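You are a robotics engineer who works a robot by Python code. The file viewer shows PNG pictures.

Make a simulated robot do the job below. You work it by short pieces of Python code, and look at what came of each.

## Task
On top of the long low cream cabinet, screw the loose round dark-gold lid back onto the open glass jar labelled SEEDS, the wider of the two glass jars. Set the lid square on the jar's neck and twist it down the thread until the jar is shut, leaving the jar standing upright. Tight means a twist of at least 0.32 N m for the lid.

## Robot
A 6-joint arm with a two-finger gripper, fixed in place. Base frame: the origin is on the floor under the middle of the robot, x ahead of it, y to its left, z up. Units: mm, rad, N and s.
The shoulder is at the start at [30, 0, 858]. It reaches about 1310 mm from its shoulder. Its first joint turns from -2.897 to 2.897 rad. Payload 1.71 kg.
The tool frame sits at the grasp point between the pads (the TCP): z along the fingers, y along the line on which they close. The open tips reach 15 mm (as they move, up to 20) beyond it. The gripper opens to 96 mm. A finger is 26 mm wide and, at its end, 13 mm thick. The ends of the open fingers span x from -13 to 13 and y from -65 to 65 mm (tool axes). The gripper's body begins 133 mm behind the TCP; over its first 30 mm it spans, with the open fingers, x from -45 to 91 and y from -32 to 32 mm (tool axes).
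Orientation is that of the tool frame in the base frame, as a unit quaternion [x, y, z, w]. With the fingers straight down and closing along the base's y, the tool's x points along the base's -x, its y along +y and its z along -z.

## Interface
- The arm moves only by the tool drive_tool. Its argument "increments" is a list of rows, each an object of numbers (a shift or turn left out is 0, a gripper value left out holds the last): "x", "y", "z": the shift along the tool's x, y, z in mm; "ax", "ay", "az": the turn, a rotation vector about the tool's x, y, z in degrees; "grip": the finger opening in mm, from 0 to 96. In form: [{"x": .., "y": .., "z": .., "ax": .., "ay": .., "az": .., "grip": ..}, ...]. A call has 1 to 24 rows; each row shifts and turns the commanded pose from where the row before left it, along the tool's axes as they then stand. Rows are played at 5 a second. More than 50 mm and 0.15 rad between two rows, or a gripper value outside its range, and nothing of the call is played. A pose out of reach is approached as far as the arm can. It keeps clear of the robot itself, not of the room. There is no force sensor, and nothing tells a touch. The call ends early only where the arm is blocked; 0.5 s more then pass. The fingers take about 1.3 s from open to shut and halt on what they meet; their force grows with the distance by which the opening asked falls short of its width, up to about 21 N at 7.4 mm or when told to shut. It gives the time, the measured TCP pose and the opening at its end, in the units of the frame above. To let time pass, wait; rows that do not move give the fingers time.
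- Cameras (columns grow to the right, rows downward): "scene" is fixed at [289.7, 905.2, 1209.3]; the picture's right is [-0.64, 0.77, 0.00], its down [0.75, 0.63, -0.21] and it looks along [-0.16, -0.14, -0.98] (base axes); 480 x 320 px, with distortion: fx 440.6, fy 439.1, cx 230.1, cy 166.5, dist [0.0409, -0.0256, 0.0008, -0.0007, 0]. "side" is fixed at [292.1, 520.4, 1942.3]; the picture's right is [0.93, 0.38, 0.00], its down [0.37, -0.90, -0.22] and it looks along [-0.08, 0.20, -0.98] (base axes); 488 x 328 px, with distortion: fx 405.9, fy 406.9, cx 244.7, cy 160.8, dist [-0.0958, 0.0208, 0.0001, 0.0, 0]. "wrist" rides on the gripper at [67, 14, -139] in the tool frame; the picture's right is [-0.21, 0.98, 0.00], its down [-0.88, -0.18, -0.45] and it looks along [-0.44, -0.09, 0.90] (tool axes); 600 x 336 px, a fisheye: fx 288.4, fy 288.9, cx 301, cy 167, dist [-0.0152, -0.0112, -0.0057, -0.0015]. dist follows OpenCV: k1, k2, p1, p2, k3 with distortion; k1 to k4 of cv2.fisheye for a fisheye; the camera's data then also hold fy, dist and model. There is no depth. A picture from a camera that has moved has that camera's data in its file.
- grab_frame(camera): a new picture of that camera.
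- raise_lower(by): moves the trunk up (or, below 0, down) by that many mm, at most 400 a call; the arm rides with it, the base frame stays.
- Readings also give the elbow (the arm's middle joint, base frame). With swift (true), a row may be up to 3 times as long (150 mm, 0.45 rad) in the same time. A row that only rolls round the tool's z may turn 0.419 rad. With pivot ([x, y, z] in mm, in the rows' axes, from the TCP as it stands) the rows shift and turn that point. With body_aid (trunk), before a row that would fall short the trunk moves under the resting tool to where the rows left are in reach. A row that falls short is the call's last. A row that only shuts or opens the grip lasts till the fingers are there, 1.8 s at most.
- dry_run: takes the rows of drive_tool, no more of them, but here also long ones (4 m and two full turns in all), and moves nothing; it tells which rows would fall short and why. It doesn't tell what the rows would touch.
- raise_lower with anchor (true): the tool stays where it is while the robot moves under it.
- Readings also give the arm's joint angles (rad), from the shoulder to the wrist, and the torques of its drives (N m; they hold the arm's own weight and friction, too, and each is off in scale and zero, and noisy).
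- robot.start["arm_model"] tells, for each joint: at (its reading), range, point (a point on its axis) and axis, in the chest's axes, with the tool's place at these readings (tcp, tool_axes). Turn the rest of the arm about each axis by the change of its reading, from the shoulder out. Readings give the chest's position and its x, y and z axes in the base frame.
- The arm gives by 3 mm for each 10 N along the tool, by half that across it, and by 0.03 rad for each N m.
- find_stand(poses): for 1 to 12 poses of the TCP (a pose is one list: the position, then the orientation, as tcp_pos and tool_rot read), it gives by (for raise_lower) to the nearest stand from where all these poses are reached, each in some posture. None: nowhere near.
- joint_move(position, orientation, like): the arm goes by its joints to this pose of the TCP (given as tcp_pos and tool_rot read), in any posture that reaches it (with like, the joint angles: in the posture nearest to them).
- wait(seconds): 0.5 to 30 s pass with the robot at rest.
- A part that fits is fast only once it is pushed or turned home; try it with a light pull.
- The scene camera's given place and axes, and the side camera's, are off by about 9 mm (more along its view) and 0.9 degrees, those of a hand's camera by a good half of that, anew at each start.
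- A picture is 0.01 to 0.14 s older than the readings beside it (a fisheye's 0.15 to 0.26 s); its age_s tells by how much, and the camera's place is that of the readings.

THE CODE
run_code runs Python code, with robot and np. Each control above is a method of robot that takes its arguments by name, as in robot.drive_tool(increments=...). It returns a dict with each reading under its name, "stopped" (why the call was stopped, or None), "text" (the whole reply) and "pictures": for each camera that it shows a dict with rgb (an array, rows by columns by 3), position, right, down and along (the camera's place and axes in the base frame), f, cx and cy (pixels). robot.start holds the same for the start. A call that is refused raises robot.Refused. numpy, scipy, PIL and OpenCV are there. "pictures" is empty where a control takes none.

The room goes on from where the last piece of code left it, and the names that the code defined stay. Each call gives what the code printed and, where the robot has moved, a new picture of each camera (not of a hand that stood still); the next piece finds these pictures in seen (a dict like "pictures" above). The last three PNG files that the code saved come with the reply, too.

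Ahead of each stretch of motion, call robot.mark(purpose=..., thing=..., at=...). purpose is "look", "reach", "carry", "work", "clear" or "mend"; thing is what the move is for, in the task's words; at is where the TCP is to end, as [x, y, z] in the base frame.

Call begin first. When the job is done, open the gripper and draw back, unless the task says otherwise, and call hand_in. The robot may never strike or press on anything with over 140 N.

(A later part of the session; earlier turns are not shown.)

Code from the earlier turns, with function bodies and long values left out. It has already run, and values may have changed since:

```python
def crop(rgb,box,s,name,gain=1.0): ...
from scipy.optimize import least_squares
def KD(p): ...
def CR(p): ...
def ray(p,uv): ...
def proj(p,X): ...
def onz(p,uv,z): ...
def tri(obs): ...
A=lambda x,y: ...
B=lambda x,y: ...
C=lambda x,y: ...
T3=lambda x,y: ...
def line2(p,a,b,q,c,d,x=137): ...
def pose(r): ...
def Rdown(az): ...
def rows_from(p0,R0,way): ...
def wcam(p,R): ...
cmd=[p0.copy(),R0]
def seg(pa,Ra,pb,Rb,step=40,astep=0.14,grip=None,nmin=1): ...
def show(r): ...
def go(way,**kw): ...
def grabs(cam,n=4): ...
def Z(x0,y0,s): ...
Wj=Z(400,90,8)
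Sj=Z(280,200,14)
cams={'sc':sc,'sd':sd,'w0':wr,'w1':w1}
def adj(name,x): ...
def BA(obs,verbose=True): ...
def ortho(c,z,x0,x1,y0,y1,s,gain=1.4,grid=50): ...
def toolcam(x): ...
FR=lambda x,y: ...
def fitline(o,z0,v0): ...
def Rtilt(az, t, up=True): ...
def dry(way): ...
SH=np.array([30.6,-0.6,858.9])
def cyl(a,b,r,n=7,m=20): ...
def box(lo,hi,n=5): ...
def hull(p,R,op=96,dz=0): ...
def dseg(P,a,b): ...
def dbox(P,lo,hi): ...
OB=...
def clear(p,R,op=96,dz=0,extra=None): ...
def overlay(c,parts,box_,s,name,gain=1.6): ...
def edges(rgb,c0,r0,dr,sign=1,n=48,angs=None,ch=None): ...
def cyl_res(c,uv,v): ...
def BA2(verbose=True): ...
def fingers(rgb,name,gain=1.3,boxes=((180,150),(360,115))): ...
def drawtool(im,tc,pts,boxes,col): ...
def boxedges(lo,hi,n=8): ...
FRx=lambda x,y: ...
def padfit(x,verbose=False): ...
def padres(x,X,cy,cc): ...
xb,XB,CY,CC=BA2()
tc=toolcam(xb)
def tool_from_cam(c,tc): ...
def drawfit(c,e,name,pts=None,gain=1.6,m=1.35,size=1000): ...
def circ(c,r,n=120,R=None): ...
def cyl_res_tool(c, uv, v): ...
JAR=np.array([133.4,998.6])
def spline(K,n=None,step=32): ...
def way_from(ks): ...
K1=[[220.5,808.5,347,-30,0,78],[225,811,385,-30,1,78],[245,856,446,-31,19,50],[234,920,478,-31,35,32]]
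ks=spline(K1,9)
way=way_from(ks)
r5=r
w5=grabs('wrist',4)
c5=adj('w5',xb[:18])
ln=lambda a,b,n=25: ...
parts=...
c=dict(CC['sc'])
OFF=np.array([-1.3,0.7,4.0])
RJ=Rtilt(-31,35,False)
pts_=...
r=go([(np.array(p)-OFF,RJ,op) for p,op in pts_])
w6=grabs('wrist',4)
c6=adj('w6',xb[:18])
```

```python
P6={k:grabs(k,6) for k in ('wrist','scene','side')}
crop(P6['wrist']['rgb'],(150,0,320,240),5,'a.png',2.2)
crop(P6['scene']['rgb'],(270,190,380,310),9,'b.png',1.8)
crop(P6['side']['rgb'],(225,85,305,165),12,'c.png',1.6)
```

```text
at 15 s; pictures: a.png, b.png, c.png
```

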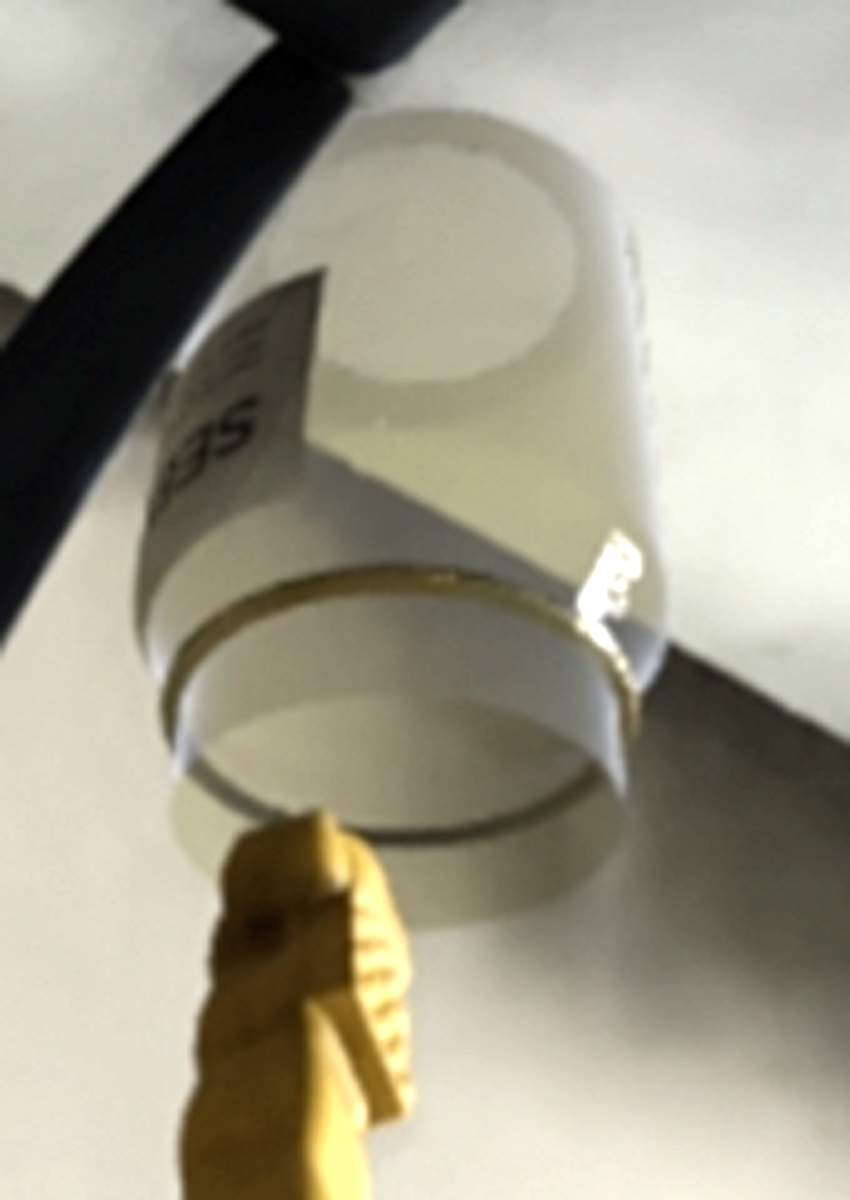

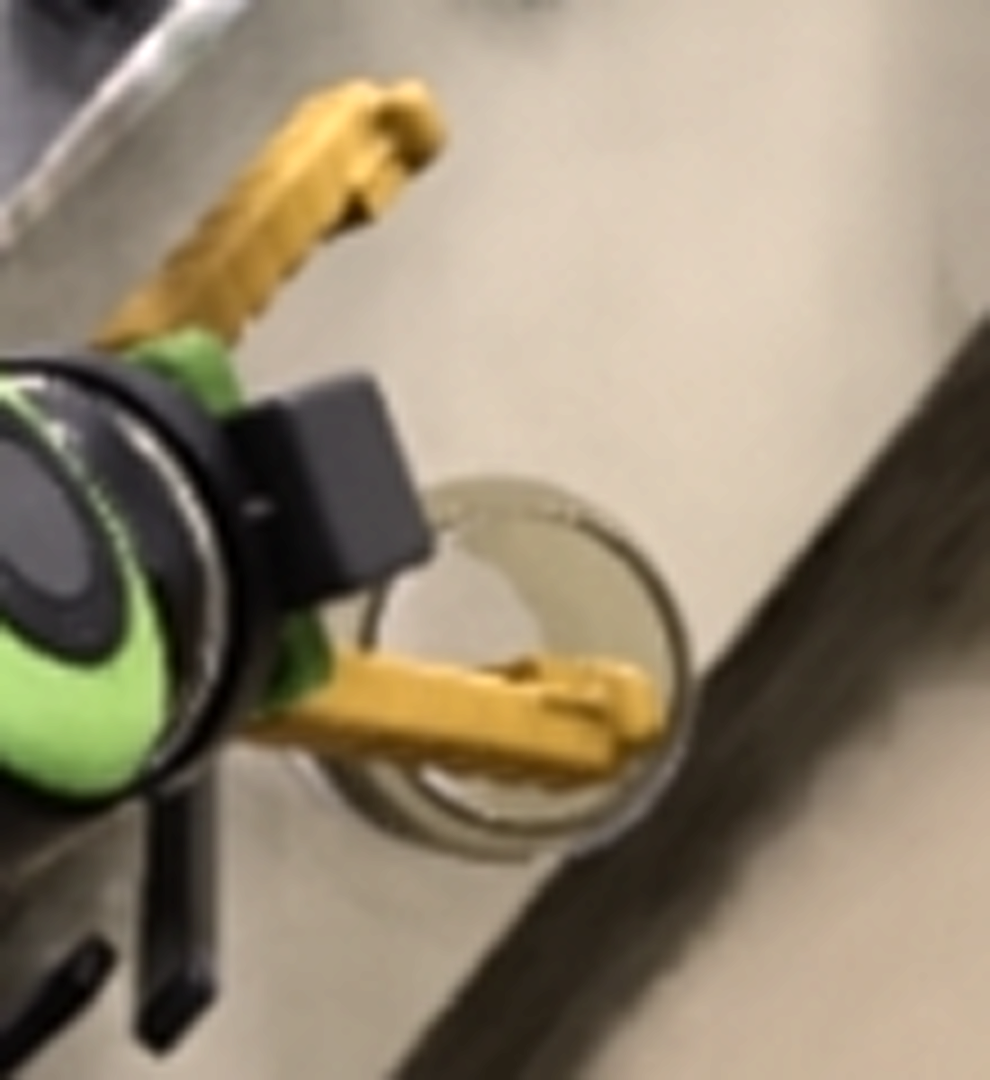

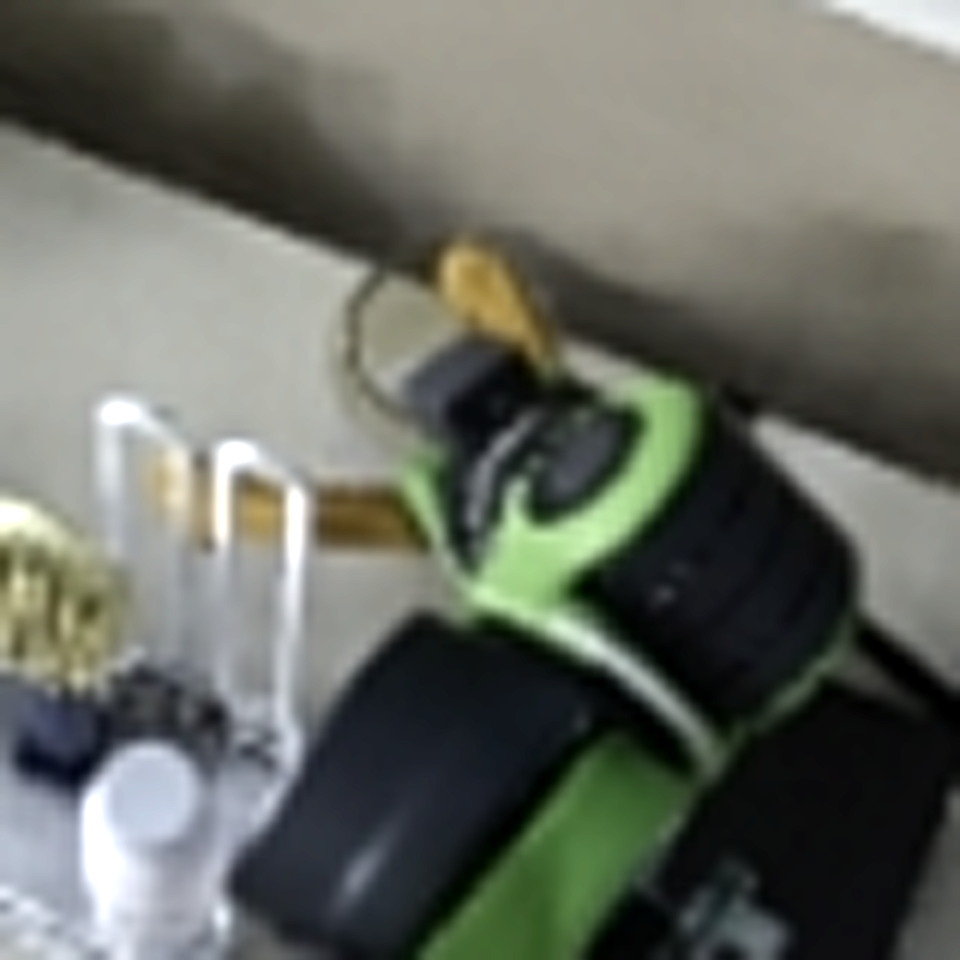

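```python
J6=Z(150,0,5);S6=Z(270,190,9);J5=Z(250,80,9)
L=lambda f,l:np.array([f(*q) for q in l])
def circ_res(c,uv,cen,ax,r):
    # pixel distance of points to a projected circle
    ax=ax/np.linalg.norm(ax);u=np.cross(ax,[0,1,0.]);u/=np.linalg.norm(u);w=np.cross(ax,u)
    th=np.linspace(0,2*np.pi,241);Pp=proj(c,cen+r*(np.outer(np.cos(th),u)+np.outer(np.sin(th),w)))
    a=Pp[:-1];b=Pp[1:];ab=b-a;t=np.clip(((uv[:,None]-a)*ab).sum(2)/(ab*ab).sum(1),0,1)
    d=uv[:,None]-a-t[...,None]*ab;n=np.linalg.norm(d,axis=2);i=n.argmin(1);k=np.arange(len(uv))
    return n[k,i]*np.sign(ab[i,0]*d[k,i,1]-ab[i,1]*d[k,i,0])
J_old={'w5':{'ring':L(J5,[(300,858),(380,820),(460,802),(540,795),(620,802),(690,825),(340,1028),(440,1038),(540,1025),(620,1003),(690,968)]),
  'rim':L(J5,[(370,1000),(440,965),(540,942),(620,942),(690,955)]),'floor':L(J5,[(203,300),(240,222),(320,175),(420,157),(520,170),(590,215),(610,270),(575,340),(510,385)])},
 'sc':{'ring':L(Sj,[(365,480),(400,355),(480,280),(580,255),(700,272),(790,340),(843,480),(825,600),(750,690),(620,738),(500,710),(410,625)])},
 'w1':{'ring':L(Wj,[(583,760),(600,680),(680,580),(780,552),(870,640),(855,720),(780,835),(680,878),(610,850)])}}
J_new={'w6':{'ring':L(J6,[(170,700),(200,642),(260,600),(330,580),(400,575),(470,580),(540,602),(600,640),(630,700),(205,785),(250,815),(400,838),(470,833),(540,808),(585,775)]),
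  'rim':L(J6,[(200,755),(260,718),(330,698),(410,692),(490,703),(560,732),(605,770),(170,810),(190,858),(440,928),(520,912),(590,870),(627,810)]),
  'floor':L(J6,[(350,155),(420,142),(500,158),(560,205),(578,260),(555,320),(490,370),(420,383),(340,365)])},
 'sc':{'ring':L(S6,[(520,508),(600,530),(660,600),(683,690),(660,770),(600,818),(530,830),(450,803),(375,610)])}}
CC['w5']=c5;CC['w6']=c6
ZT=325.
def f(v):
    sh={'ring':v[0:2],'rim':v[2:4],'floor':v[4:6]};res=[]
    for J,b,ax in ((J_old,np.r_[v[6:8],ZT],np.array([0,0,1.])),(J_new,np.r_[v[8:10],ZT+34*np.hypot(v[10],v[11])*0+v[12]],np.array([v[10],v[11],1.]))):
        ax=ax/np.linalg.norm(ax)
        for c,o in J.items():
            for k,uv in o.items(): res.append(circ_res(CC[c],uv,b+ax*sh[k][0],ax,sh[k][1]))
    return np.concatenate(res)
s=least_squares(f,[98,31,113,30,5,28,133,998,150,1030,0.01,0.01,0],loss='soft_l1',f_scale=.5)
print(s.x.round(3),s.fun.std().round(2)); print(np.sqrt(np.diag(np.linalg.inv(s.jac.T@s.jac))).round(3)*.5)
JF=s.x
pt,Rt=tool_from_cam(c6,tc);print('tcp',pt.round(1))
for q in ([13,-52,12],[13,-65,12],[-13,-52,12],[-13,-65,12],[13,52,12]): print(q,(pt+Rt.apply(q)).round(1))
```

```text
[ 9.743000e+01  3.042400e+01  1.133270e+02  2.869400e+01  1.381000e+00
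  2.738100e+01  1.317570e+02  9.989530e+02  1.642830e+02  1.036772e+03
 -3.000000e-03 -1.000000e-03 -5.480000e-01] 0.58
[0.2965 0.1465 0.331  0.2165 0.506  0.216  0.3355 0.315  0.4495 0.49
 0.0035 0.0035 0.533 ]
tcp [144.  994.4 454.9]
[13, -52, 12] [ 174.  1037.1  437.9]
[13, -65, 12] [ 180.7 1048.3  437.9]
[-13, -52, 12] [ 155.7 1048.   452.7]
[-13, -65, 12] [ 162.3 1059.2  452.7]
[13, 52, 12] [120.6 947.9 437.5]
at 15 s; pictures: none, as the robot has not moved
```

```python
JAR=np.array([164.3,1036.8]);ZR=438.3
def djar(P,J=None):
    J=JAR if J is None else J
    rr=np.hypot(P[:,0]-J[0],P[:,1]-J[1])
    return np.minimum(np.maximum(rr-34.8,P[:,2]-415),np.minimum(np.maximum(rr-31.7,P[:,2]-424),np.maximum(rr-29,P[:,2]-ZR)))
OB.pop('jar');OB['wall']=lambda P:1088-P[:,1]
def hull(p,R,op=96,dz=-25):
    p=np.array(p,float);parts={};f=[]
    tip=20-5*(op/96)**2
    for s in list(np.linspace(-133,0,14))+[6,tip-3]:
        yo=np.interp(s,[-133,5,20],[31,op/2+17,op/2+17]); w=13 if s>0 else 9
        for sg in(-1,1):
            for xx in(-w,0,w): f+= [[xx,sg*yo,s],[xx,sg*(yo-14),s]]
    f+=[[xx,sg*(op/2+d),tip] for xx in(-10,10) for sg in(-1,1) for d in(2,14)]
    parts['fing']=p+R.apply(f)
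    parts['body']=p+R.apply(np.r_[box([-22,-32,-160],[22,32,-133]),box([-50,-15,-185],[-20,15,-133]),box([35,-2,-165],[91,32,-125]),cyl([0,0,-150],[0,0,-252],40)])
    W=p+R.apply([0,0,-252]);h=W-SH;h[2]=0;rr=np.linalg.norm(h);h/=rr
    zt=R.apply([0,0,1]);j6=np.cross(h,zt);j6/=np.linalg.norm(j6)
    parts['j6']=np.r_[cyl(W-j6*48,W+j6*48,44),cyl(W-h*58,W-h*35,50)]
    parts['j5']=cyl(W-h*160,W-h*58,50)
    rt=np.cross(h,[0,0,1]);J=W-h*100
    parts['fore']=np.r_[cyl(J+rt*20,J+rt*105,35),cyl(J+rt*45,J+rt*45+(-h*.8+[0,0,.55])*200,35)]
    d=W[2]-SH[2]-dz-52
    return parts,597+np.sqrt(max(460**2-d**2,0))-rr
print('now',clear(pt,Rt,96,-25))
for gz in (430,):
  for t in (25,30,35,40):
    for az in (-42,-46,-50,-54,-58):
        m,o=clear([*JAR,gz],Rtilt(az,t,False),78,-25); print(gz,t,az,m,o)
print('wall from w6',[onz(c6,J6(*q),325).round(1) for q in ((670,645),(850,740))],onz(c6,(360,171),325).round(1),onz(c6,(130,48),325).round(1))
```

```text
now (np.float64(48.4), [(14.2, 'hooks', 'fing'), (23.5, 'hooks', 'body'), (28.8, 'wall', 'fing')])
430 25 -42 7.5 [(-2.2, 'wall', 'fing'), (9.9, 'ant1', 'body'), (14.2, 'hooks', 'j5')]
430 25 -46 13.8 [(-0.3, 'wall', 'fing'), (12.5, 'hooks', 'j5'), (12.9, 'hooks', 'j6')]
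430 25 -50 19.8 [(1.7, 'wall', 'fing'), (8.7, 'hooks', 'j5'), (8.7, 'hooks', 'j6')]
430 25 -54 25.5 [(4.1, 'wall', 'fing'), (4.3, 'hooks', 'j5'), (4.3, 'hooks', 'j6')]
430 25 -58 30.8 [(-0.5, 'hooks', 'j6'), (6.3, 'hooks', 'j5'), (6.6, 'wall', 'fing')]
430 30 -42 11.0 [(-2.5, 'wall', 'fing'), (3.0, 'ant1', 'body'), (14.0, 'ant1', 'fing')]
430 30 -46 18.6 [(-0.7, 'wall', 'fing'), (7.6, 'ant1', 'body'), (15.7, 'ant1', 'fing')]
430 30 -50 25.8 [(1.3, 'wall', 'fing'), (13.4, 'ant1', 'body'), (17.1, 'ant1', 'fing')]
430 30 -54 32.6 [(3.6, 'wall', 'fing'), (11.4, 'hooks', 'j6'), (18.2, 'ant1', 'fing')]
430 30 -58 39.0 [(4.3, 'hooks', 'j6'), (6.2, 'wall', 'fing'), (19.1, 'ant1', 'fing')]
430 35 -42 12.4 [(-2.8, 'wall', 'fing'), (0.3, 'ant1', 'body'), (5.4, 'ant1', 'fing')]
430 35 -46 21.1 [(-1.0, 'wall', 'fing'), (4.3, 'ant1', 'body'), (8.1, 'ant1', 'fing')]
430 35 -50 29.5 [(1.0, 'wall', 'fing'), (10.2, 'ant1', 'body'), (10.4, 'ant1', 'fing')]
430 35 -54 37.4 [(3.3, 'wall', 'fing'), (12.3, 'ant1', 'fing'), (16.7, 'ant1', 'body')]
430 35 -58 44.8 [(5.8, 'wall', 'fing'), (11.9, 'hooks', 'j6'), (13.8, 'ant1', 'fing')]
430 40 -42 11.4 [(-3.0, 'wall', 'fing'), (-1.4, 'ant1', 'fing'), (-1.2, 'ant1', 'body')]
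430 40 -46 21.3 [(-1.2, 'wall', 'fing'), (1.8, 'ant1', 'fing'), (5.0, 'ant1', 'body')]
430 40 -50 30.7 [(0.8, 'wall', 'fing'), (4.6, 'ant1', 'fing'), (11.1, 'ant1', 'body')]
430 40 -54 39.7 [(3.1, 'wall', 'fing'), (7.1, 'ant1', 'fing'), (17.6, 'ant1', 'body')]
430 40 -58 48.1 [(5.6, 'wall', 'fing'), (9.2, 'ant1', 'fing'), (20.4, 'hooks', 'j6')]
wall from w6 [array([  50.2, 1085.2,  325. ]), array([ -16.6, 1083.2,  325. ])] [-123.3 1082.9  325. ] [ 244.8 1086.6  325. ]
at 15 s; pictures: none, as the robot has not moved
```

```python
OB['wall']=lambda P:1086-P[:,1]
best=[]
for t in (32,34,36,38,40):
  for az in (-54,-56,-58,-60,-62,-64):
    a=np.radians(az);h=np.array([np.cos(a),np.sin(a)]);lat=np.array([-np.sin(a),np.cos(a)])
    p=np.r_[JAR+h*1.5-lat*1,434.3]
    m,o=clear(p,Rtilt(az,t,False),74,-25);best.append((o[0][0],t,az,m,o))
for b in sorted(best,reverse=True)[:10]: print(b)
```

```text
(9.0, 38, -62, np.float64(59.2), [(9.0, 'wall', 'fing'), (9.6, 'hooks', 'j6'), (14.2, 'ant1', 'fing')])
(8.9, 40, -62, np.float64(60.6), [(8.9, 'wall', 'fing'), (12.7, 'ant1', 'fing'), (12.7, 'hooks', 'j6')])
(7.9, 40, -64, np.float64(64.2), [(7.9, 'hooks', 'j6'), (10.3, 'wall', 'fing'), (11.7, 'hooks', 'body')])
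(7.7, 36, -60, np.float64(53.8), [(7.7, 'wall', 'fing'), (9.3, 'hooks', 'j6'), (15.1, 'ant1', 'fing')])
(7.6, 40, -60, np.float64(56.8), [(7.6, 'wall', 'fing'), (12.1, 'ant1', 'fing'), (17.5, 'hooks', 'j6')])
(7.6, 38, -60, np.float64(55.5), [(7.6, 'wall', 'fing'), (12.6, 'hooks', 'j6'), (13.5, 'ant1', 'fing')])
(6.6, 34, -58, np.float64(48.3), [(6.6, 'wall', 'fing'), (10.0, 'hooks', 'j6'), (16.3, 'ant1', 'fing')])
(6.5, 36, -58, np.float64(50.2), [(6.5, 'wall', 'fing'), (13.5, 'hooks', 'j6'), (14.4, 'ant1', 'fing')])
(6.5, 32, -58, np.float64(46.0), [(6.5, 'hooks', 'j6'), (6.7, 'wall', 'fing'), (18.3, 'ant1', 'fing')])
(6.4, 38, -58, np.float64(51.7), [(6.4, 'wall', 'fing'), (12.5, 'ant1', 'fing'), (16.8, 'hooks', 'j6')])
at 15 s; pictures: none, as the robot has not moved
```

```python
OFF=np.array([-0.8,0.2,4.3])
AZ,TT=-59,38
a=np.radians(AZ);hh=np.array([np.cos(a),np.sin(a),0]);lat=np.array([-np.sin(a),np.cos(a),0])
GJ=np.r_[JAR,434.3]+hh*1.5-lat*1;RJ=Rtilt(AZ,TT,False);print(GJ)
cur=cmd[0]+OFF;print(cur)
ks=[[*(cur+[0,0,9]),-31,35,90],[*(cur+[0,0,18]),-31,35,82]]
top=GJ+[0,0,36]
for s in (.22,.48,.76,1):
    p=(cur+[0,0,20])*(1-s)+top*s; ks.append([*p,-31+(AZ+31)*s,35+(TT-35)*s,74])
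ks=np.array(ks)
for k in ks: print(k.round(1),clear(k[:3],Rtilt(k[3],k[4],False),k[5]+6,-25), djar(hull(k[:3],Rtilt(k[3],k[4],False),k[5])[0]['fing']).min().round(1))
way=way_from(ks);print(dry(way+[(GJ-OFF,RJ)]))
```

```text
[ 164.21538981 1034.99921097  434.3       ]
[143.5 994.5 455.3]
[143.5 994.5 464.3 -31.   35.   90. ] (np.float64(53.0), [(14.2, 'hooks', 'fing'), (23.6, 'hooks', 'body'), (26.8, 'wall', 'fing')]) 7.5
[143.5 994.5 473.3 -31.   35.   82. ] (np.float64(57.6), [(15.6, 'hooks', 'fing'), (23.6, 'hooks', 'body'), (29.9, 'wall', 'fing')]) 15.9
[ 148.1 1003.4  474.2  -37.2   35.7   74. ] (np.float64(63.0), [(22.0, 'hooks', 'fing'), (23.9, 'hooks', 'body'), (26.0, 'wall', 'fing')]) 16.2
[ 153.4 1013.9  472.9  -44.4   36.4   74. ] (np.float64(67.8), [(18.4, 'wall', 'fing'), (23.4, 'hooks', 'body'), (27.1, 'hooks', 'fing')]) 15.0
[ 159.2 1025.3  471.5  -52.3   37.3   74. ] (np.float64(72.3), [(11.2, 'wall', 'fing'), (22.5, 'hooks', 'body'), (24.8, 'ant1', 'fing')]) 13.6
[ 164.2 1035.   470.3  -59.    38.    74. ] (np.float64(75.1), [(5.7, 'wall', 'fing'), (16.2, 'hooks', 'j6'), (20.8, 'hooks', 'body')]) 12.4
every row is in reach
at 15 s; pictures: scene, wrist, side
```

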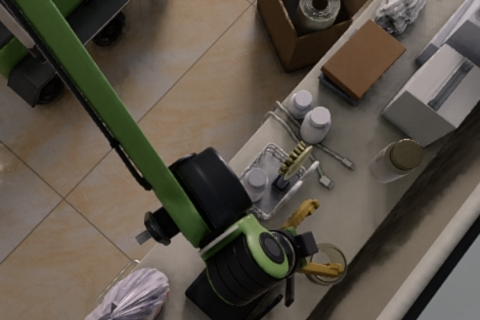

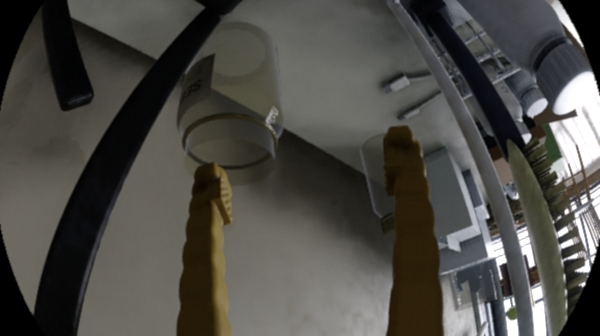

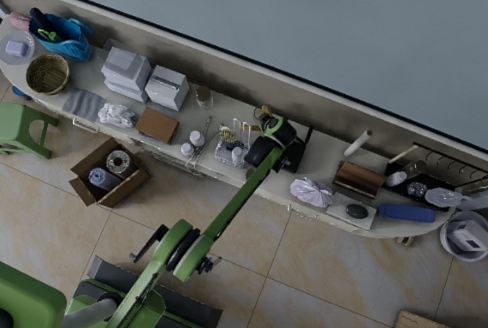

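```python
robot.mark(purpose='mend',thing='SEEDS jar',at=top.round(0).tolist())
r=go(way); print('offset',pose(r)[0]-cmd[0])
r7=r;w7=grabs('wrist',4);cams['w7']=w7;c7=adj('w7',xb[:18]);CC['w7']=c7
def jarpts(J,dz=0,n=60): return np.r_[circ([*J,326.4+dz],27.4,n),circ([*J,422.4+dz],30.4,n),circ([*J,ZR+dz],28.7,n)]
overlay(c7,{'jar':jarpts(JAR)},(210,0,410,210),6,'a.png',2.0)
c=dict(CC['sc']);c['rgb']=grabs('scene',3)['rgb'];overlay(c,{'jar':jarpts(JAR)[60:]},(220,170,380,320),7,'b.png')
pt,Rt=tool_from_cam(c7,tc);print('tcp by cam',pt.round(1))
```

```text
t 16.7 stopped None pos [ 164.6 1034.8  470. ] az -58.98 zaxis [-0.3202  0.5282 -0.7864] open 74.0
  q [-1.347, 1.281, 0.0, 2.29, 0.485, 1.107, -0.887] tau [-7.28, -42.64, 0.33, -8.87, -0.09, -0.49, -0.72]
offset [-4.15389812e-01  7.89025963e-04  4.00000000e+00]
tcp by cam [ 165.  1036.3  468.8]
at 17 s; pictures: scene, wrist, side, a.png, b.png
```

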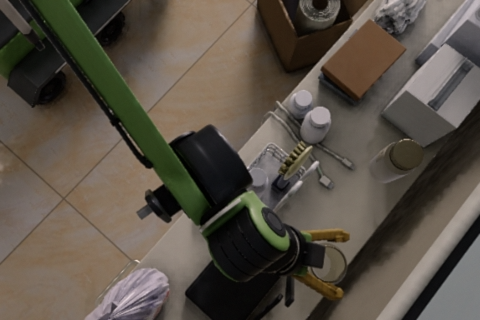

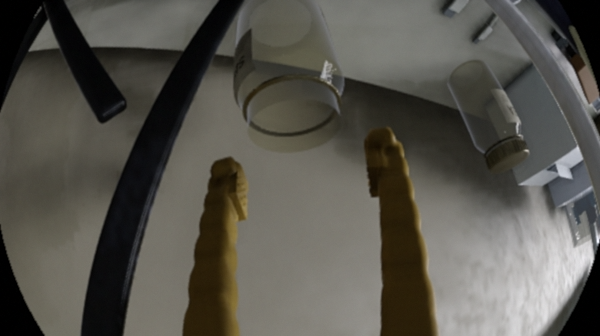

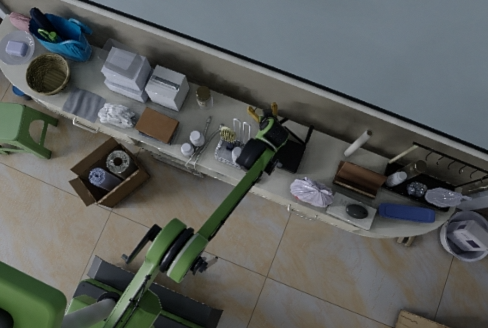

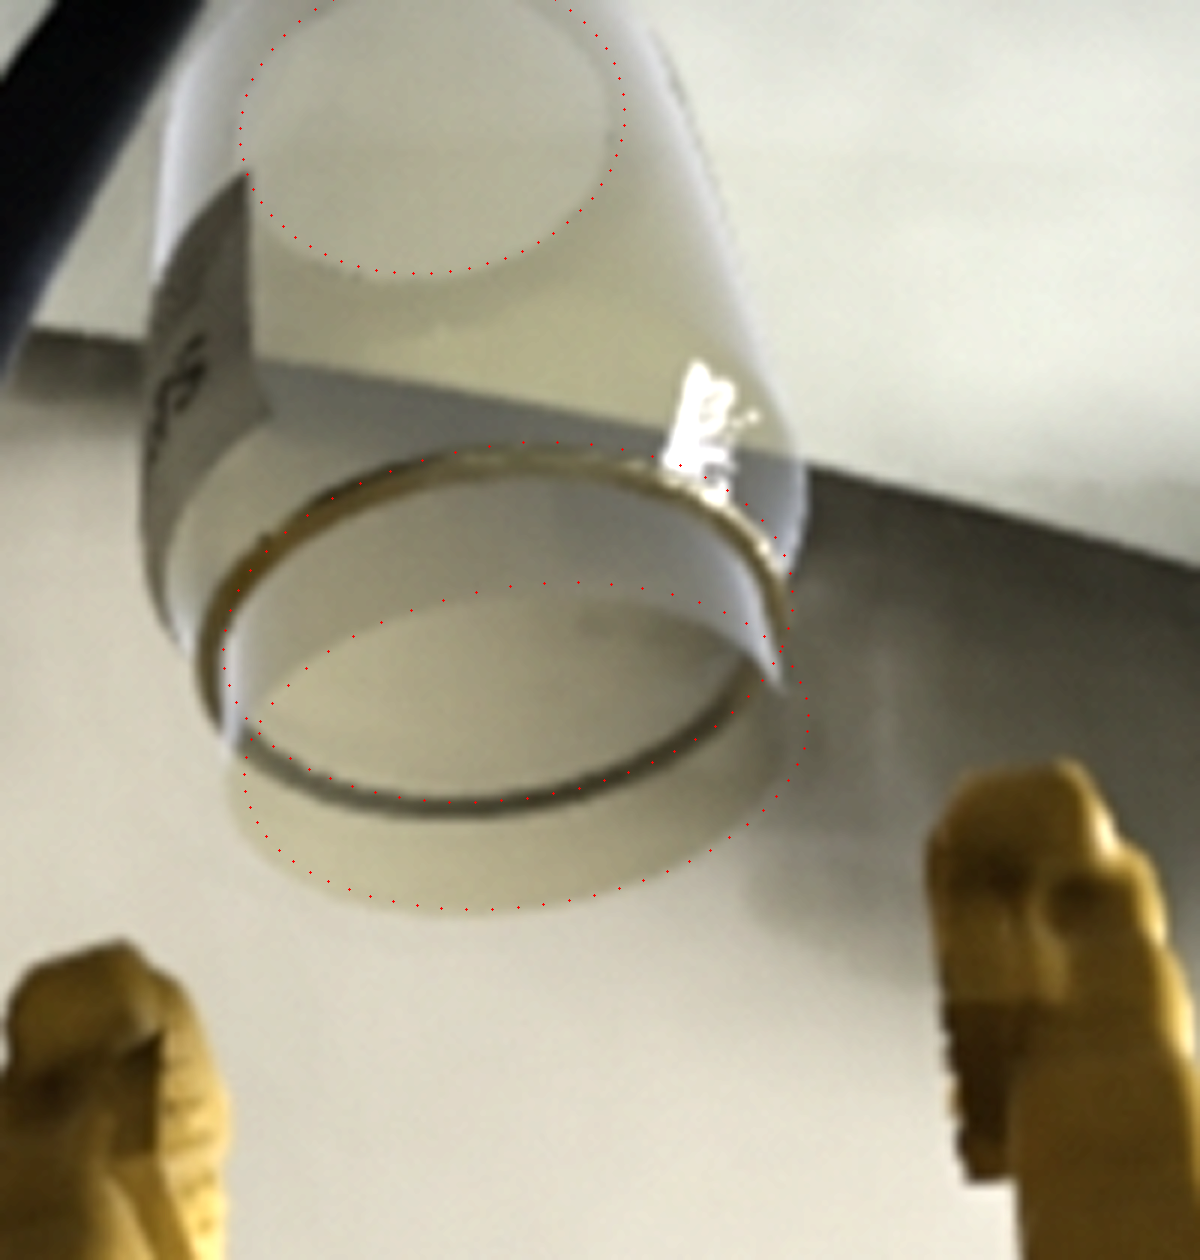

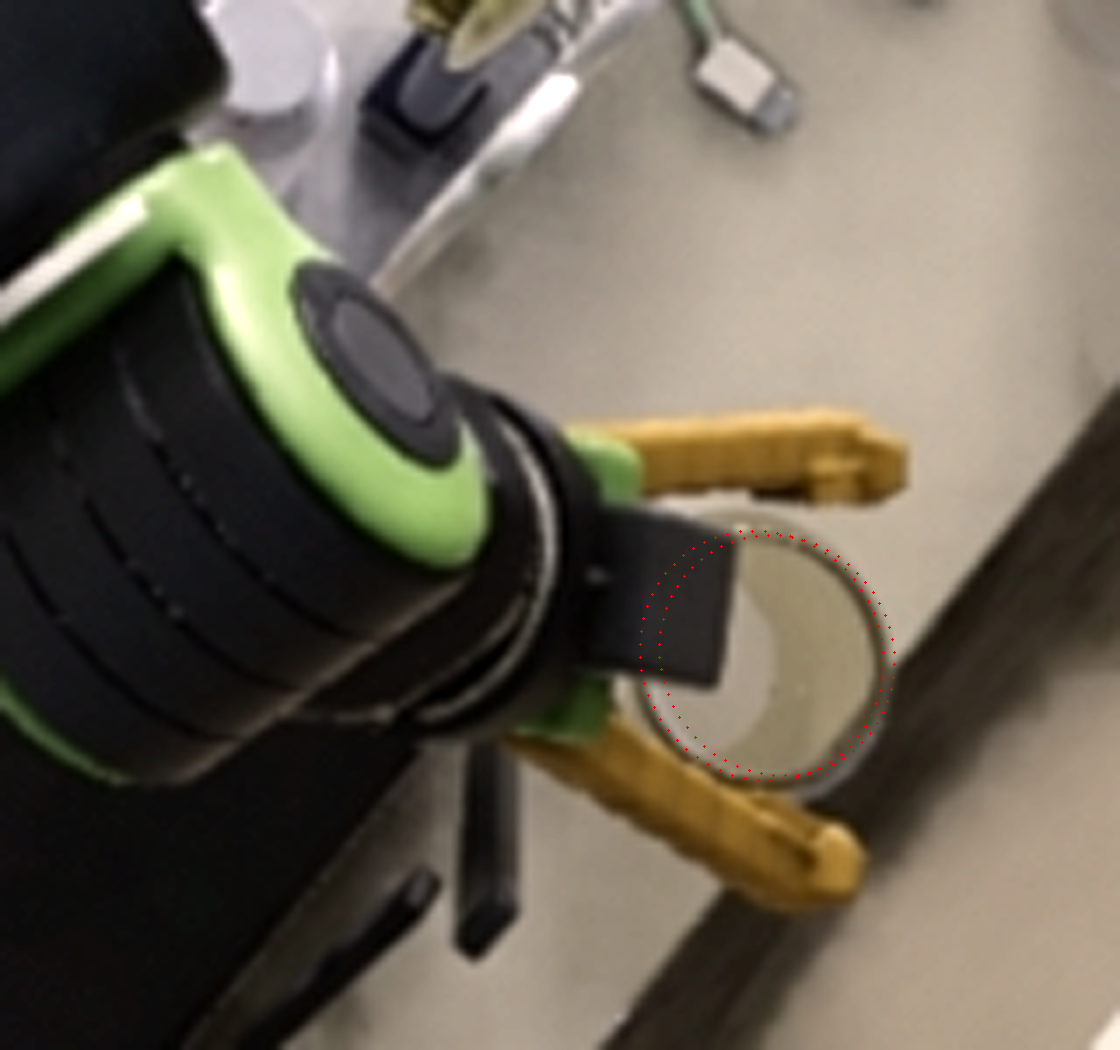

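```python
J7=Z(210,0,6)
o7={'ring':L(J7,[(208,660),(235,585),(300,520),(380,480),(470,462),(560,462),(640,475),(740,525),(780,600),(250,745),(310,785),(400,805),(500,805),(600,782),(680,745),(745,690)]),
'rim':L(J7,[(228,800),(270,865),(350,900),(450,915),(560,908),(660,880),(740,830),(400,622),(480,598),(580,590),(680,605)]),
'floor':L(J7,[(610,110),(590,180),(530,245),(430,280),(340,265)])}
sh={'ring':(422.4,30.4),'rim':(ZR,28.7),'floor':(326.4,27.4)}
up=np.array([0,0,1.])
s=least_squares(lambda v:np.concatenate([circ_res(c7,uv,np.array([v[0],v[1],sh[k][0]+v[2]]),up,sh[k][1]) for k,uv in o7.items()]),[*JAR,0],loss='soft_l1',f_scale=.5)
print(s.x.round(2),s.fun.std())
d=np.r_[s.x[:2],ZR+s.x[2]]-pt; print('rim centre rel. TCP: back',d@hh,'lat',d@lat,'z',d[2])
mv=d+hh*1.5-lat*0.5+[0,0,-4]; print('move',mv)
if abs(mv[2]+35)<4 and np.linalg.norm(mv[:2])<4:
    tgt=cmd[0]+mv
    robot.mark(purpose='reach',thing='SEEDS jar',at=(tgt+OFF).round(0).tolist())
    r=go([(tgt+[0,0,22],RJ,74),(tgt+[0,0,8],RJ,74),(tgt,RJ,74)]);print('offset',pose(r)[0]-cmd[0])
    w8=grabs('wrist',3);r8=r
    crop(w8['rgb'],(190,20,420,260),5,'a.png',2.0)
```

```text
[1.65470e+02 1.03842e+03 1.90000e-01] 0.5589497591863726
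rim centre rel. TCP: back -1.5441659352190862 lat 1.4938959643600944 z -30.27828087102779
move [  0.82918798   0.54975186 -34.27828087]
t 17.7 stopped None pos [ 165.9 1033.8  435.4] az -58.77 zaxis [-0.3187  0.5311 -0.7851] open 74.0
  q [-1.346, 1.335, 0.0, 2.316, 0.487, 1.107, -0.89] tau [-6.76, -42.41, 0.49, -9.26, -0.05, -0.35, -0.63]
offset [ 0.05542221 -1.54896283  3.67828087]
at 18 s; pictures: scene, wrist, side, a.png
```

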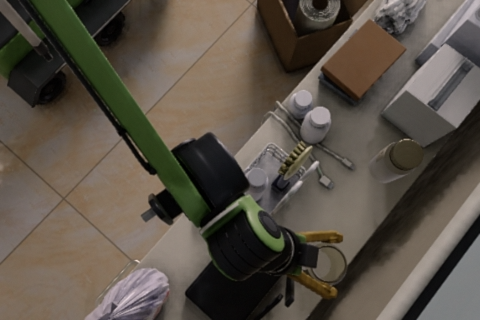

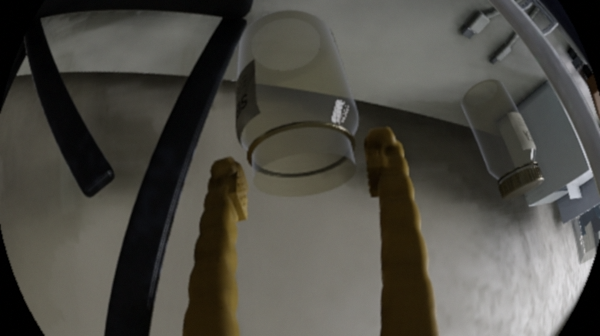

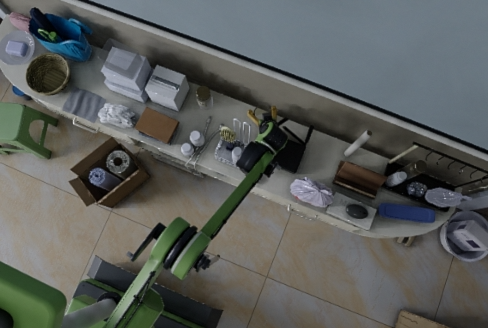

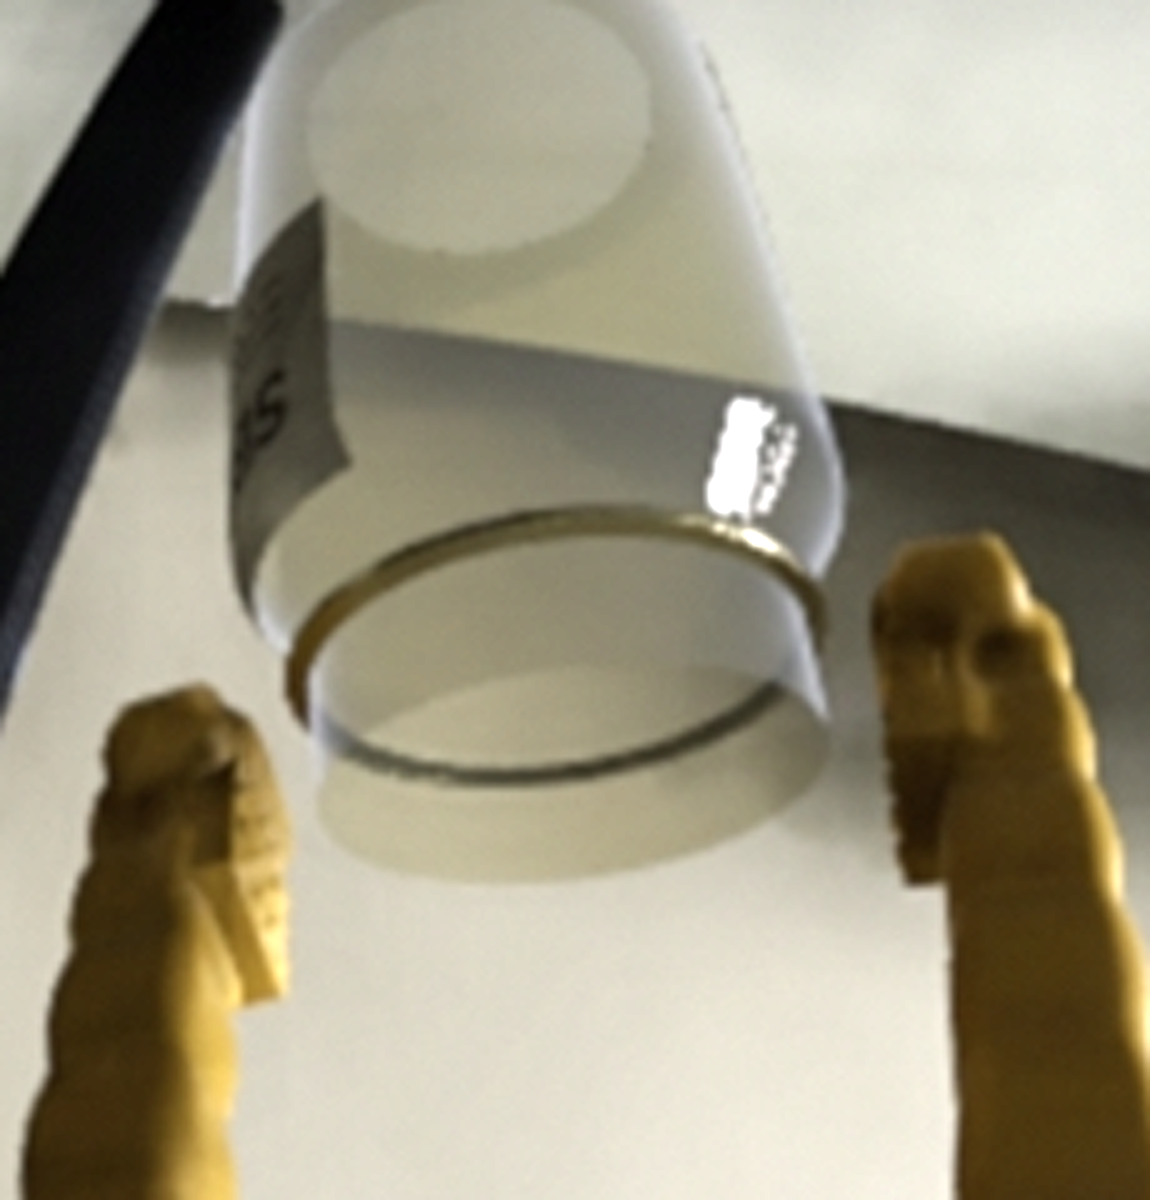

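```python
robot.mark(purpose='reach',thing='SEEDS jar',at=[165,1035,435])
r=go([(cmd[0],RJ,48)]); r9=r; w9=grabs('wrist',3)
crop(w9['rgb'],(190,0,420,240),5,'a.png',2.0)
G=cmd[0]+OFF; print(G)
held0=np.r_[cyl([0,0,-110],[0,0,-22],34.8,6,24),cyl([0,0,-20],[0,0,3],31,3,24)]+[-.8,1.3,0]
OB['basket']=lambda P:dbox(P,[40,812,320],[171,916,398])
KC=[[*G,AZ],[G[0]+1,G[1]-3,G[2]+30,AZ],[172,1015,505,-56],[190,978,520,-50],[220,940,520,-48],[268,880,512,-50],[306,836,490,-52],[312,825,462,-52],[312,825,436,-52]]
K=np.array([[k[0],k[1],k[2],k[3],TT,60] for k in KC])
for k in spline(K,24):
    print(k[:4].round(0),clear(k[:3],Rtilt(k[3],TT,False),61,-25,extra=held0+k[:3]))
```

```text
t 18.4 stopped None pos [ 166.1 1036.3  435.9] az -58.77 zaxis [-0.3187  0.5311 -0.7851] open 59.5
  q [-1.346, 1.335, 0.0, 2.314, 0.485, 1.105, -0.89] tau [-7.74, -42.62, 0.79, -8.82, -0.01, -0.27, -0.72]
[ 165.04457779 1035.54896283  436.02171913]
[ 165. 1034.  454.  -59.] (np.float64(66.1), [(10.5, 'wall', 'fing'), (15.6, 'ant1', 'held'), (15.6, 'wall', 'held')])
[ 166. 1032.  469.  -59.] (np.float64(77.0), [(12.9, 'wall', 'fing'), (13.4, 'ant1', 'held'), (18.0, 'wall', 'held')])
[ 168. 1027.  484.  -58.] (np.float64(87.4), [(12.5, 'ant1', 'held'), (17.0, 'wall', 'fing'), (19.3, 'router', 'held')])
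[ 170. 1021.  497.  -57.] (np.float64(96.9), [(11.5, 'ant1', 'held'), (21.1, 'hooks', 'body'), (22.7, 'wall', 'fing')])
[ 172. 1014.  506.  -56.] (np.float64(104.4), [(8.6, 'ant1', 'held'), (23.9, 'hooks', 'body'), (25.7, 'ant1', 'fing')])
[ 176. 1005.  512.  -54.] (np.float64(111.1), [(5.5, 'ant1', 'held'), (24.1, 'ant1', 'fing'), (25.3, 'hooks', 'fing')])
[181. 995. 517. -52.] (np.float64(117.7), [(2.9, 'ant1', 'held'), (21.7, 'ant1', 'fing'), (22.5, 'hooks', 'fing')])
[187. 984. 520. -51.] (np.float64(124.2), [(1.3, 'ant1', 'held'), (16.9, 'ant1', 'fing'), (18.9, 'hooks', 'fing')])
[194. 972. 520. -50.] (np.float64(130.8), [(1.5, 'ant1', 'held'), (12.1, 'ant1', 'fing'), (15.1, 'hooks', 'fing')])
[203. 961. 520. -49.] (np.float64(137.3), [(4.9, 'ant1', 'held'), (10.6, 'ant1', 'fing'), (10.9, 'hooks', 'fing')])
[213. 949. 520. -48.] (np.float64(144.1), [(10.2, 'hooks', 'fing'), (12.3, 'ant1', 'held'), (13.6, 'ant1', 'fing')])
[223. 937. 520. -48.] (np.float64(152.0), [(9.4, 'hooks', 'fing'), (17.4, 'ant1', 'fing'), (22.8, 'ant1', 'held')])
[232. 924. 519. -48.] (np.float64(160.4), [(18.0, 'hooks', 'fing'), (27.6, 'ant1', 'fing'), (29.1, 'basket', 'held')])
[242. 912. 518. -49.] (np.float64(168.9), [(29.4, 'hooks', 'fing'), (37.0, 'basket', 'held'), (40.6, 'hooks', 'held')])
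[252. 899. 516. -49.] (np.float64(177.1), [(41.9, 'router', 'held'), (43.3, 'hooks', 'fing'), (46.2, 'basket', 'held')])
[262. 887. 514. -50.] (np.float64(184.8), [(39.6, 'router', 'held'), (55.6, 'basket', 'held'), (57.8, 'hooks', 'fing')])
[272. 876. 511. -50.] (np.float64(191.7), [(37.0, 'router', 'held'), (61.0, 'lid', 'held'), (65.1, 'basket', 'held')])
[282. 864. 507. -51.] (np.float64(198.1), [(33.2, 'router', 'held'), (54.5, 'bag', 'fing'), (55.5, 'bag', 'held')])
[293. 852. 502. -51.] (np.float64(203.3), [(28.0, 'router', 'held'), (42.2, 'bag', 'fing'), (44.8, 'bag', 'held')])
[302. 842. 495. -52.] (np.float64(206.7), [(21.4, 'router', 'held'), (31.2, 'bag', 'fing'), (36.0, 'bag', 'held')])
[308. 833. 486. -52.] (np.float64(207.5), [(16.2, 'router', 'held'), (23.2, 'bag', 'fing'), (30.4, 'bag', 'held')])
[311. 826. 470. -52.] (np.float64(203.7), [(16.5, 'bag', 'fing'), (17.8, 'router', 'held'), (25.9, 'lid', 'held')])
[312. 825. 453. -52.] (np.float64(195.0), [(10.1, 'bag', 'fing'), (18.9, 'router', 'held'), (26.0, 'bag', 'held')])
[312. 825. 436. -52.] (np.float64(184.3), [(4.2, 'bag', 'fing'), (18.9, 'router', 'held'), (26.0, 'bag', 'held')])
at 18 s; pictures: scene, wrist, side, a.png
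```

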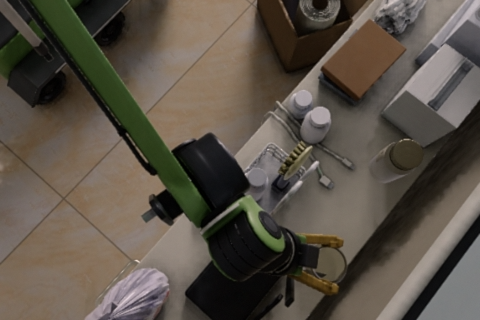

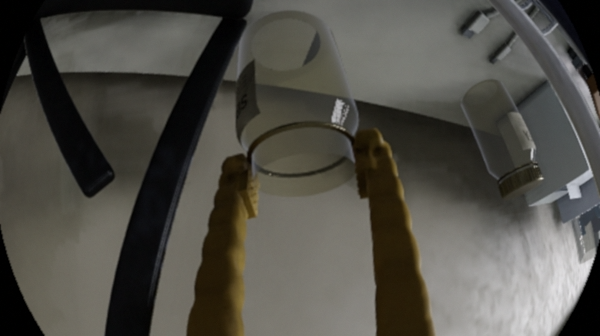

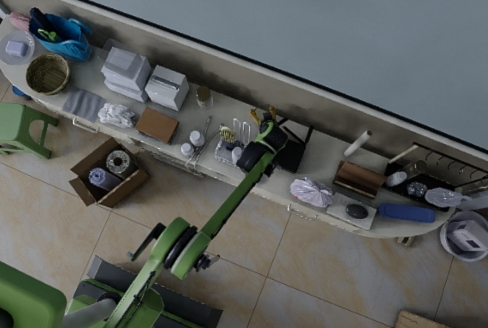

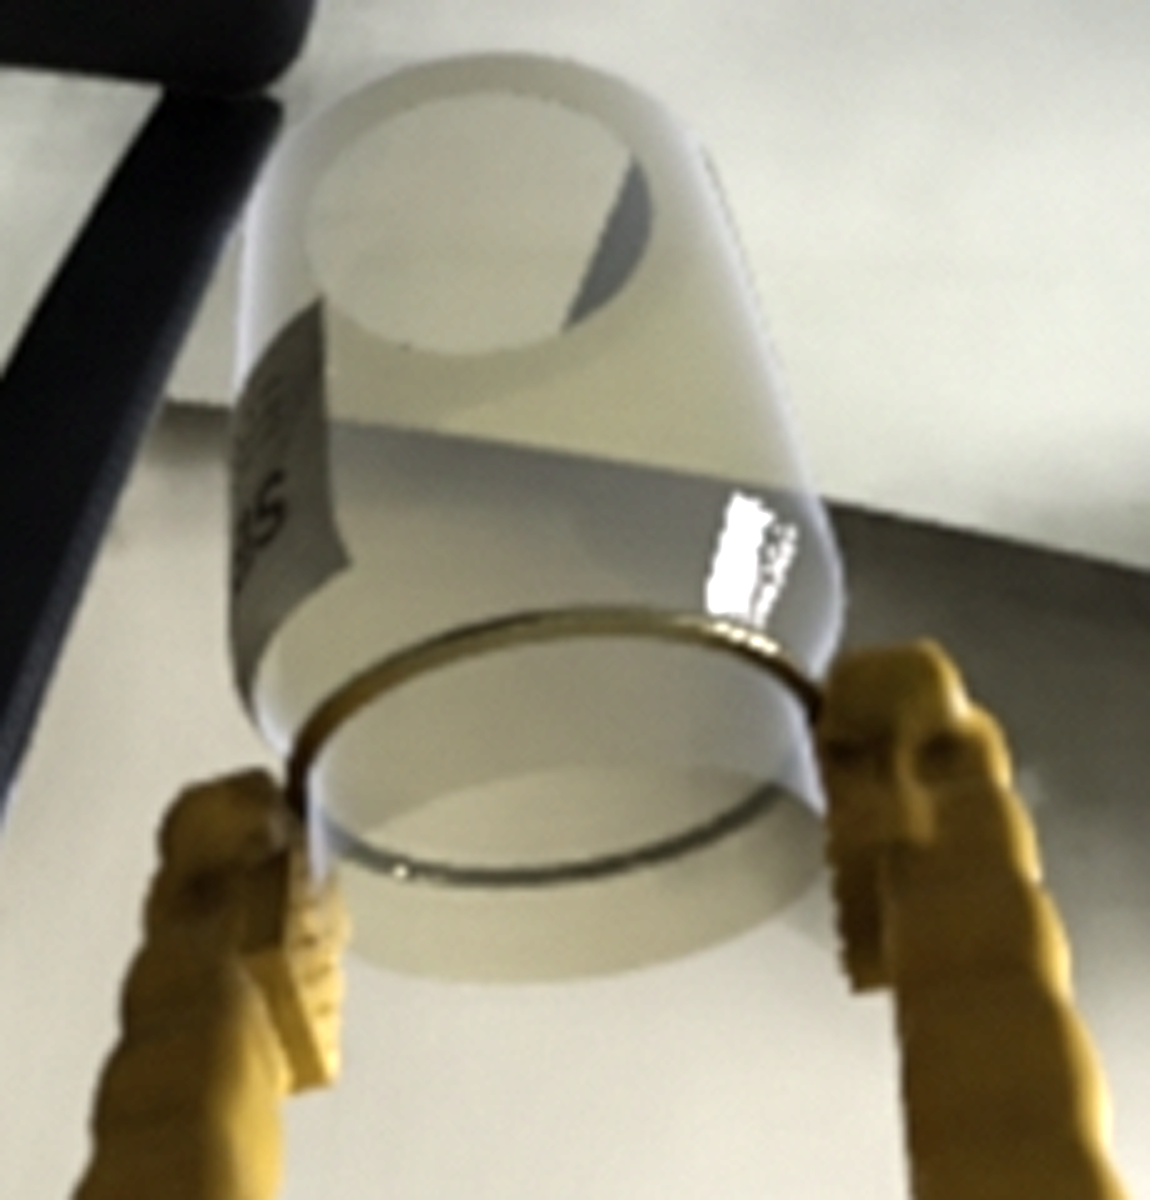

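```python
from scipy.optimize import minimize
OB['bag']=lambda P:np.minimum(dbox(P,[372,780,320],[550,885,380]),np.minimum(dbox(P,[398,775,320],[550,885,430]),dbox(P,[425,775,320],[550,885,520])))
def path(v,n=30):
    KC=[[*G,AZ],[G[0]-3,G[1]-4,G[2]+32,AZ+1],[v[0],1008,v[1],v[2]],[v[3],975,v[4],v[5]],[v[6],945,v[4],v[7]],[268,890,v[4]-12,-48],[306,836,492,-50],[312,826,462,-50],[312,826,436,-50]]
    return spline(np.array([[k[0],k[1],k[2],k[3],TT,60] for k in KC]),n)
def cl(v):
    ks=path(v);return np.array([clear(k[:3],Rtilt(k[3],TT,False),60,-25,extra=held0+k[:3])[1][0][0] for k in ks[2:19]])
v0=np.array([158,515,-50,178,540,-42,210,-42.])
s=minimize(lambda v:np.log(np.sum(np.exp(-cl(v)/2)))*2+0.03*max(v[4]-530,0)+0.03*max(v[1]-520,0),v0,method='Nelder-Mead',options=dict(maxfev=220,initial_simplex=np.r_[[v0],v0+np.diag([5,12,5,5,12,5,5,5])]))
print(s.x.round(1));VP=s.x
for k in path(VP,26): print(k[:4].round(0),clear(k[:3],Rtilt(k[3],TT,False),60,-25,extra=held0+k[:3]))
```

```text
[158.9 494.6 -48.  184.3 543.7 -46.7 219.8 -46.6]
[ 163. 1034.  453.  -59.] (np.float64(65.9), [(10.7, 'wall', 'fing'), (14.5, 'hooks', 'j6'), (15.6, 'wall', 'held')])
[ 162. 1032.  467.  -58.] (np.float64(75.0), [(12.7, 'wall', 'fing'), (15.4, 'hooks', 'j6'), (16.9, 'ant1', 'held')])
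[ 161. 1028.  475.  -56.] (np.float64(80.1), [(15.7, 'wall', 'fing'), (16.4, 'ant1', 'held'), (18.9, 'hooks', 'body')])
[ 160. 1022.  481.  -53.] (np.float64(82.6), [(16.7, 'ant1', 'held'), (19.6, 'hooks', 'body'), (20.0, 'wall', 'fing')])
[ 159. 1015.  487.  -50.] (np.float64(85.3), [(16.5, 'ant1', 'held'), (21.3, 'hooks', 'body'), (21.8, 'router', 'held')])
[ 159. 1008.  494.  -48.] (np.float64(91.6), [(17.8, 'ant1', 'held'), (21.0, 'hooks', 'body'), (22.8, 'hooks', 'fing')])
[ 161. 1001.  507.  -48.] (np.float64(102.2), [(18.3, 'ant1', 'held'), (18.9, 'hooks', 'fing'), (22.0, 'hooks', 'body')])
[167. 993. 523. -47.] (np.float64(113.8), [(16.6, 'hooks', 'fing'), (18.1, 'ant1', 'held'), (23.1, 'hooks', 'body')])
[175. 985. 537. -47.] (np.float64(124.2), [(14.8, 'hooks', 'fing'), (16.0, 'ant1', 'held'), (30.3, 'hooks', 'body')])
[183. 976. 544. -47.] (np.float64(132.4), [(12.8, 'hooks', 'fing'), (13.3, 'ant1', 'held'), (28.7, 'ant1', 'fing')])
[194. 966. 544. -47.] (np.float64(138.5), [(10.5, 'ant1', 'held'), (11.2, 'hooks', 'fing'), (21.1, 'ant1', 'fing')])
[208. 955. 544. -47.] (np.float64(144.6), [(11.1, 'ant1', 'held'), (11.1, 'hooks', 'fing'), (16.4, 'ant1', 'fing')])
[221. 944. 544. -47.] (np.float64(150.9), [(13.1, 'hooks', 'fing'), (17.4, 'ant1', 'held'), (17.8, 'ant1', 'fing')])
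[232. 932. 543. -47.] (np.float64(157.9), [(18.6, 'hooks', 'fing'), (21.3, 'ant1', 'fing'), (27.5, 'ant1', 'held')])
[243. 920. 541. -47.] (np.float64(165.1), [(29.4, 'hooks', 'fing'), (32.0, 'ant1', 'fing'), (40.2, 'ant1', 'held')])
[253. 908. 538. -47.] (np.float64(172.3), [(41.9, 'hooks', 'fing'), (45.7, 'ant1', 'fing'), (51.7, 'hooks', 'held')])
[263. 897. 534. -48.] (np.float64(179.2), [(55.2, 'hooks', 'fing'), (59.9, 'router', 'held'), (60.3, 'ant1', 'fing')])
[272. 885. 530. -48.] (np.float64(185.6), [(55.9, 'router', 'held'), (68.2, 'bottle', 'fing'), (68.5, 'hooks', 'fing')])
[281. 873. 524. -49.] (np.float64(192.0), [(50.2, 'router', 'held'), (65.6, 'bag', 'body'), (66.6, 'bag', 'held')])
[289. 861. 517. -49.] (np.float64(197.7), [(42.8, 'router', 'held'), (55.4, 'bag', 'held'), (59.6, 'bag', 'body')])
[297. 849. 508. -50.] (np.float64(201.9), [(33.9, 'router', 'held'), (44.5, 'bag', 'held'), (56.9, 'bag', 'body')])
[303. 840. 498. -50.] (np.float64(203.8), [(24.1, 'router', 'held'), (35.4, 'bag', 'held'), (47.7, 'lid', 'held')])
[308. 833. 486. -50.] (np.float64(202.7), [(16.3, 'router', 'held'), (30.0, 'bag', 'held'), (35.9, 'lid', 'held')])
[312. 827. 470. -50.] (np.float64(197.8), [(17.1, 'router', 'held'), (26.1, 'lid', 'held'), (26.5, 'bag', 'held')])
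[312. 826. 453. -50.] (np.float64(189.0), [(17.9, 'router', 'held'), (26.0, 'bag', 'held'), (26.5, 'lid', 'held')])
[312. 826. 436. -50.] (np.float64(178.4), [(17.9, 'router', 'held'), (26.0, 'bag', 'held'), (26.1, 'bag', 'body')])
at 18 s; pictures: none, as the robot has not moved
```

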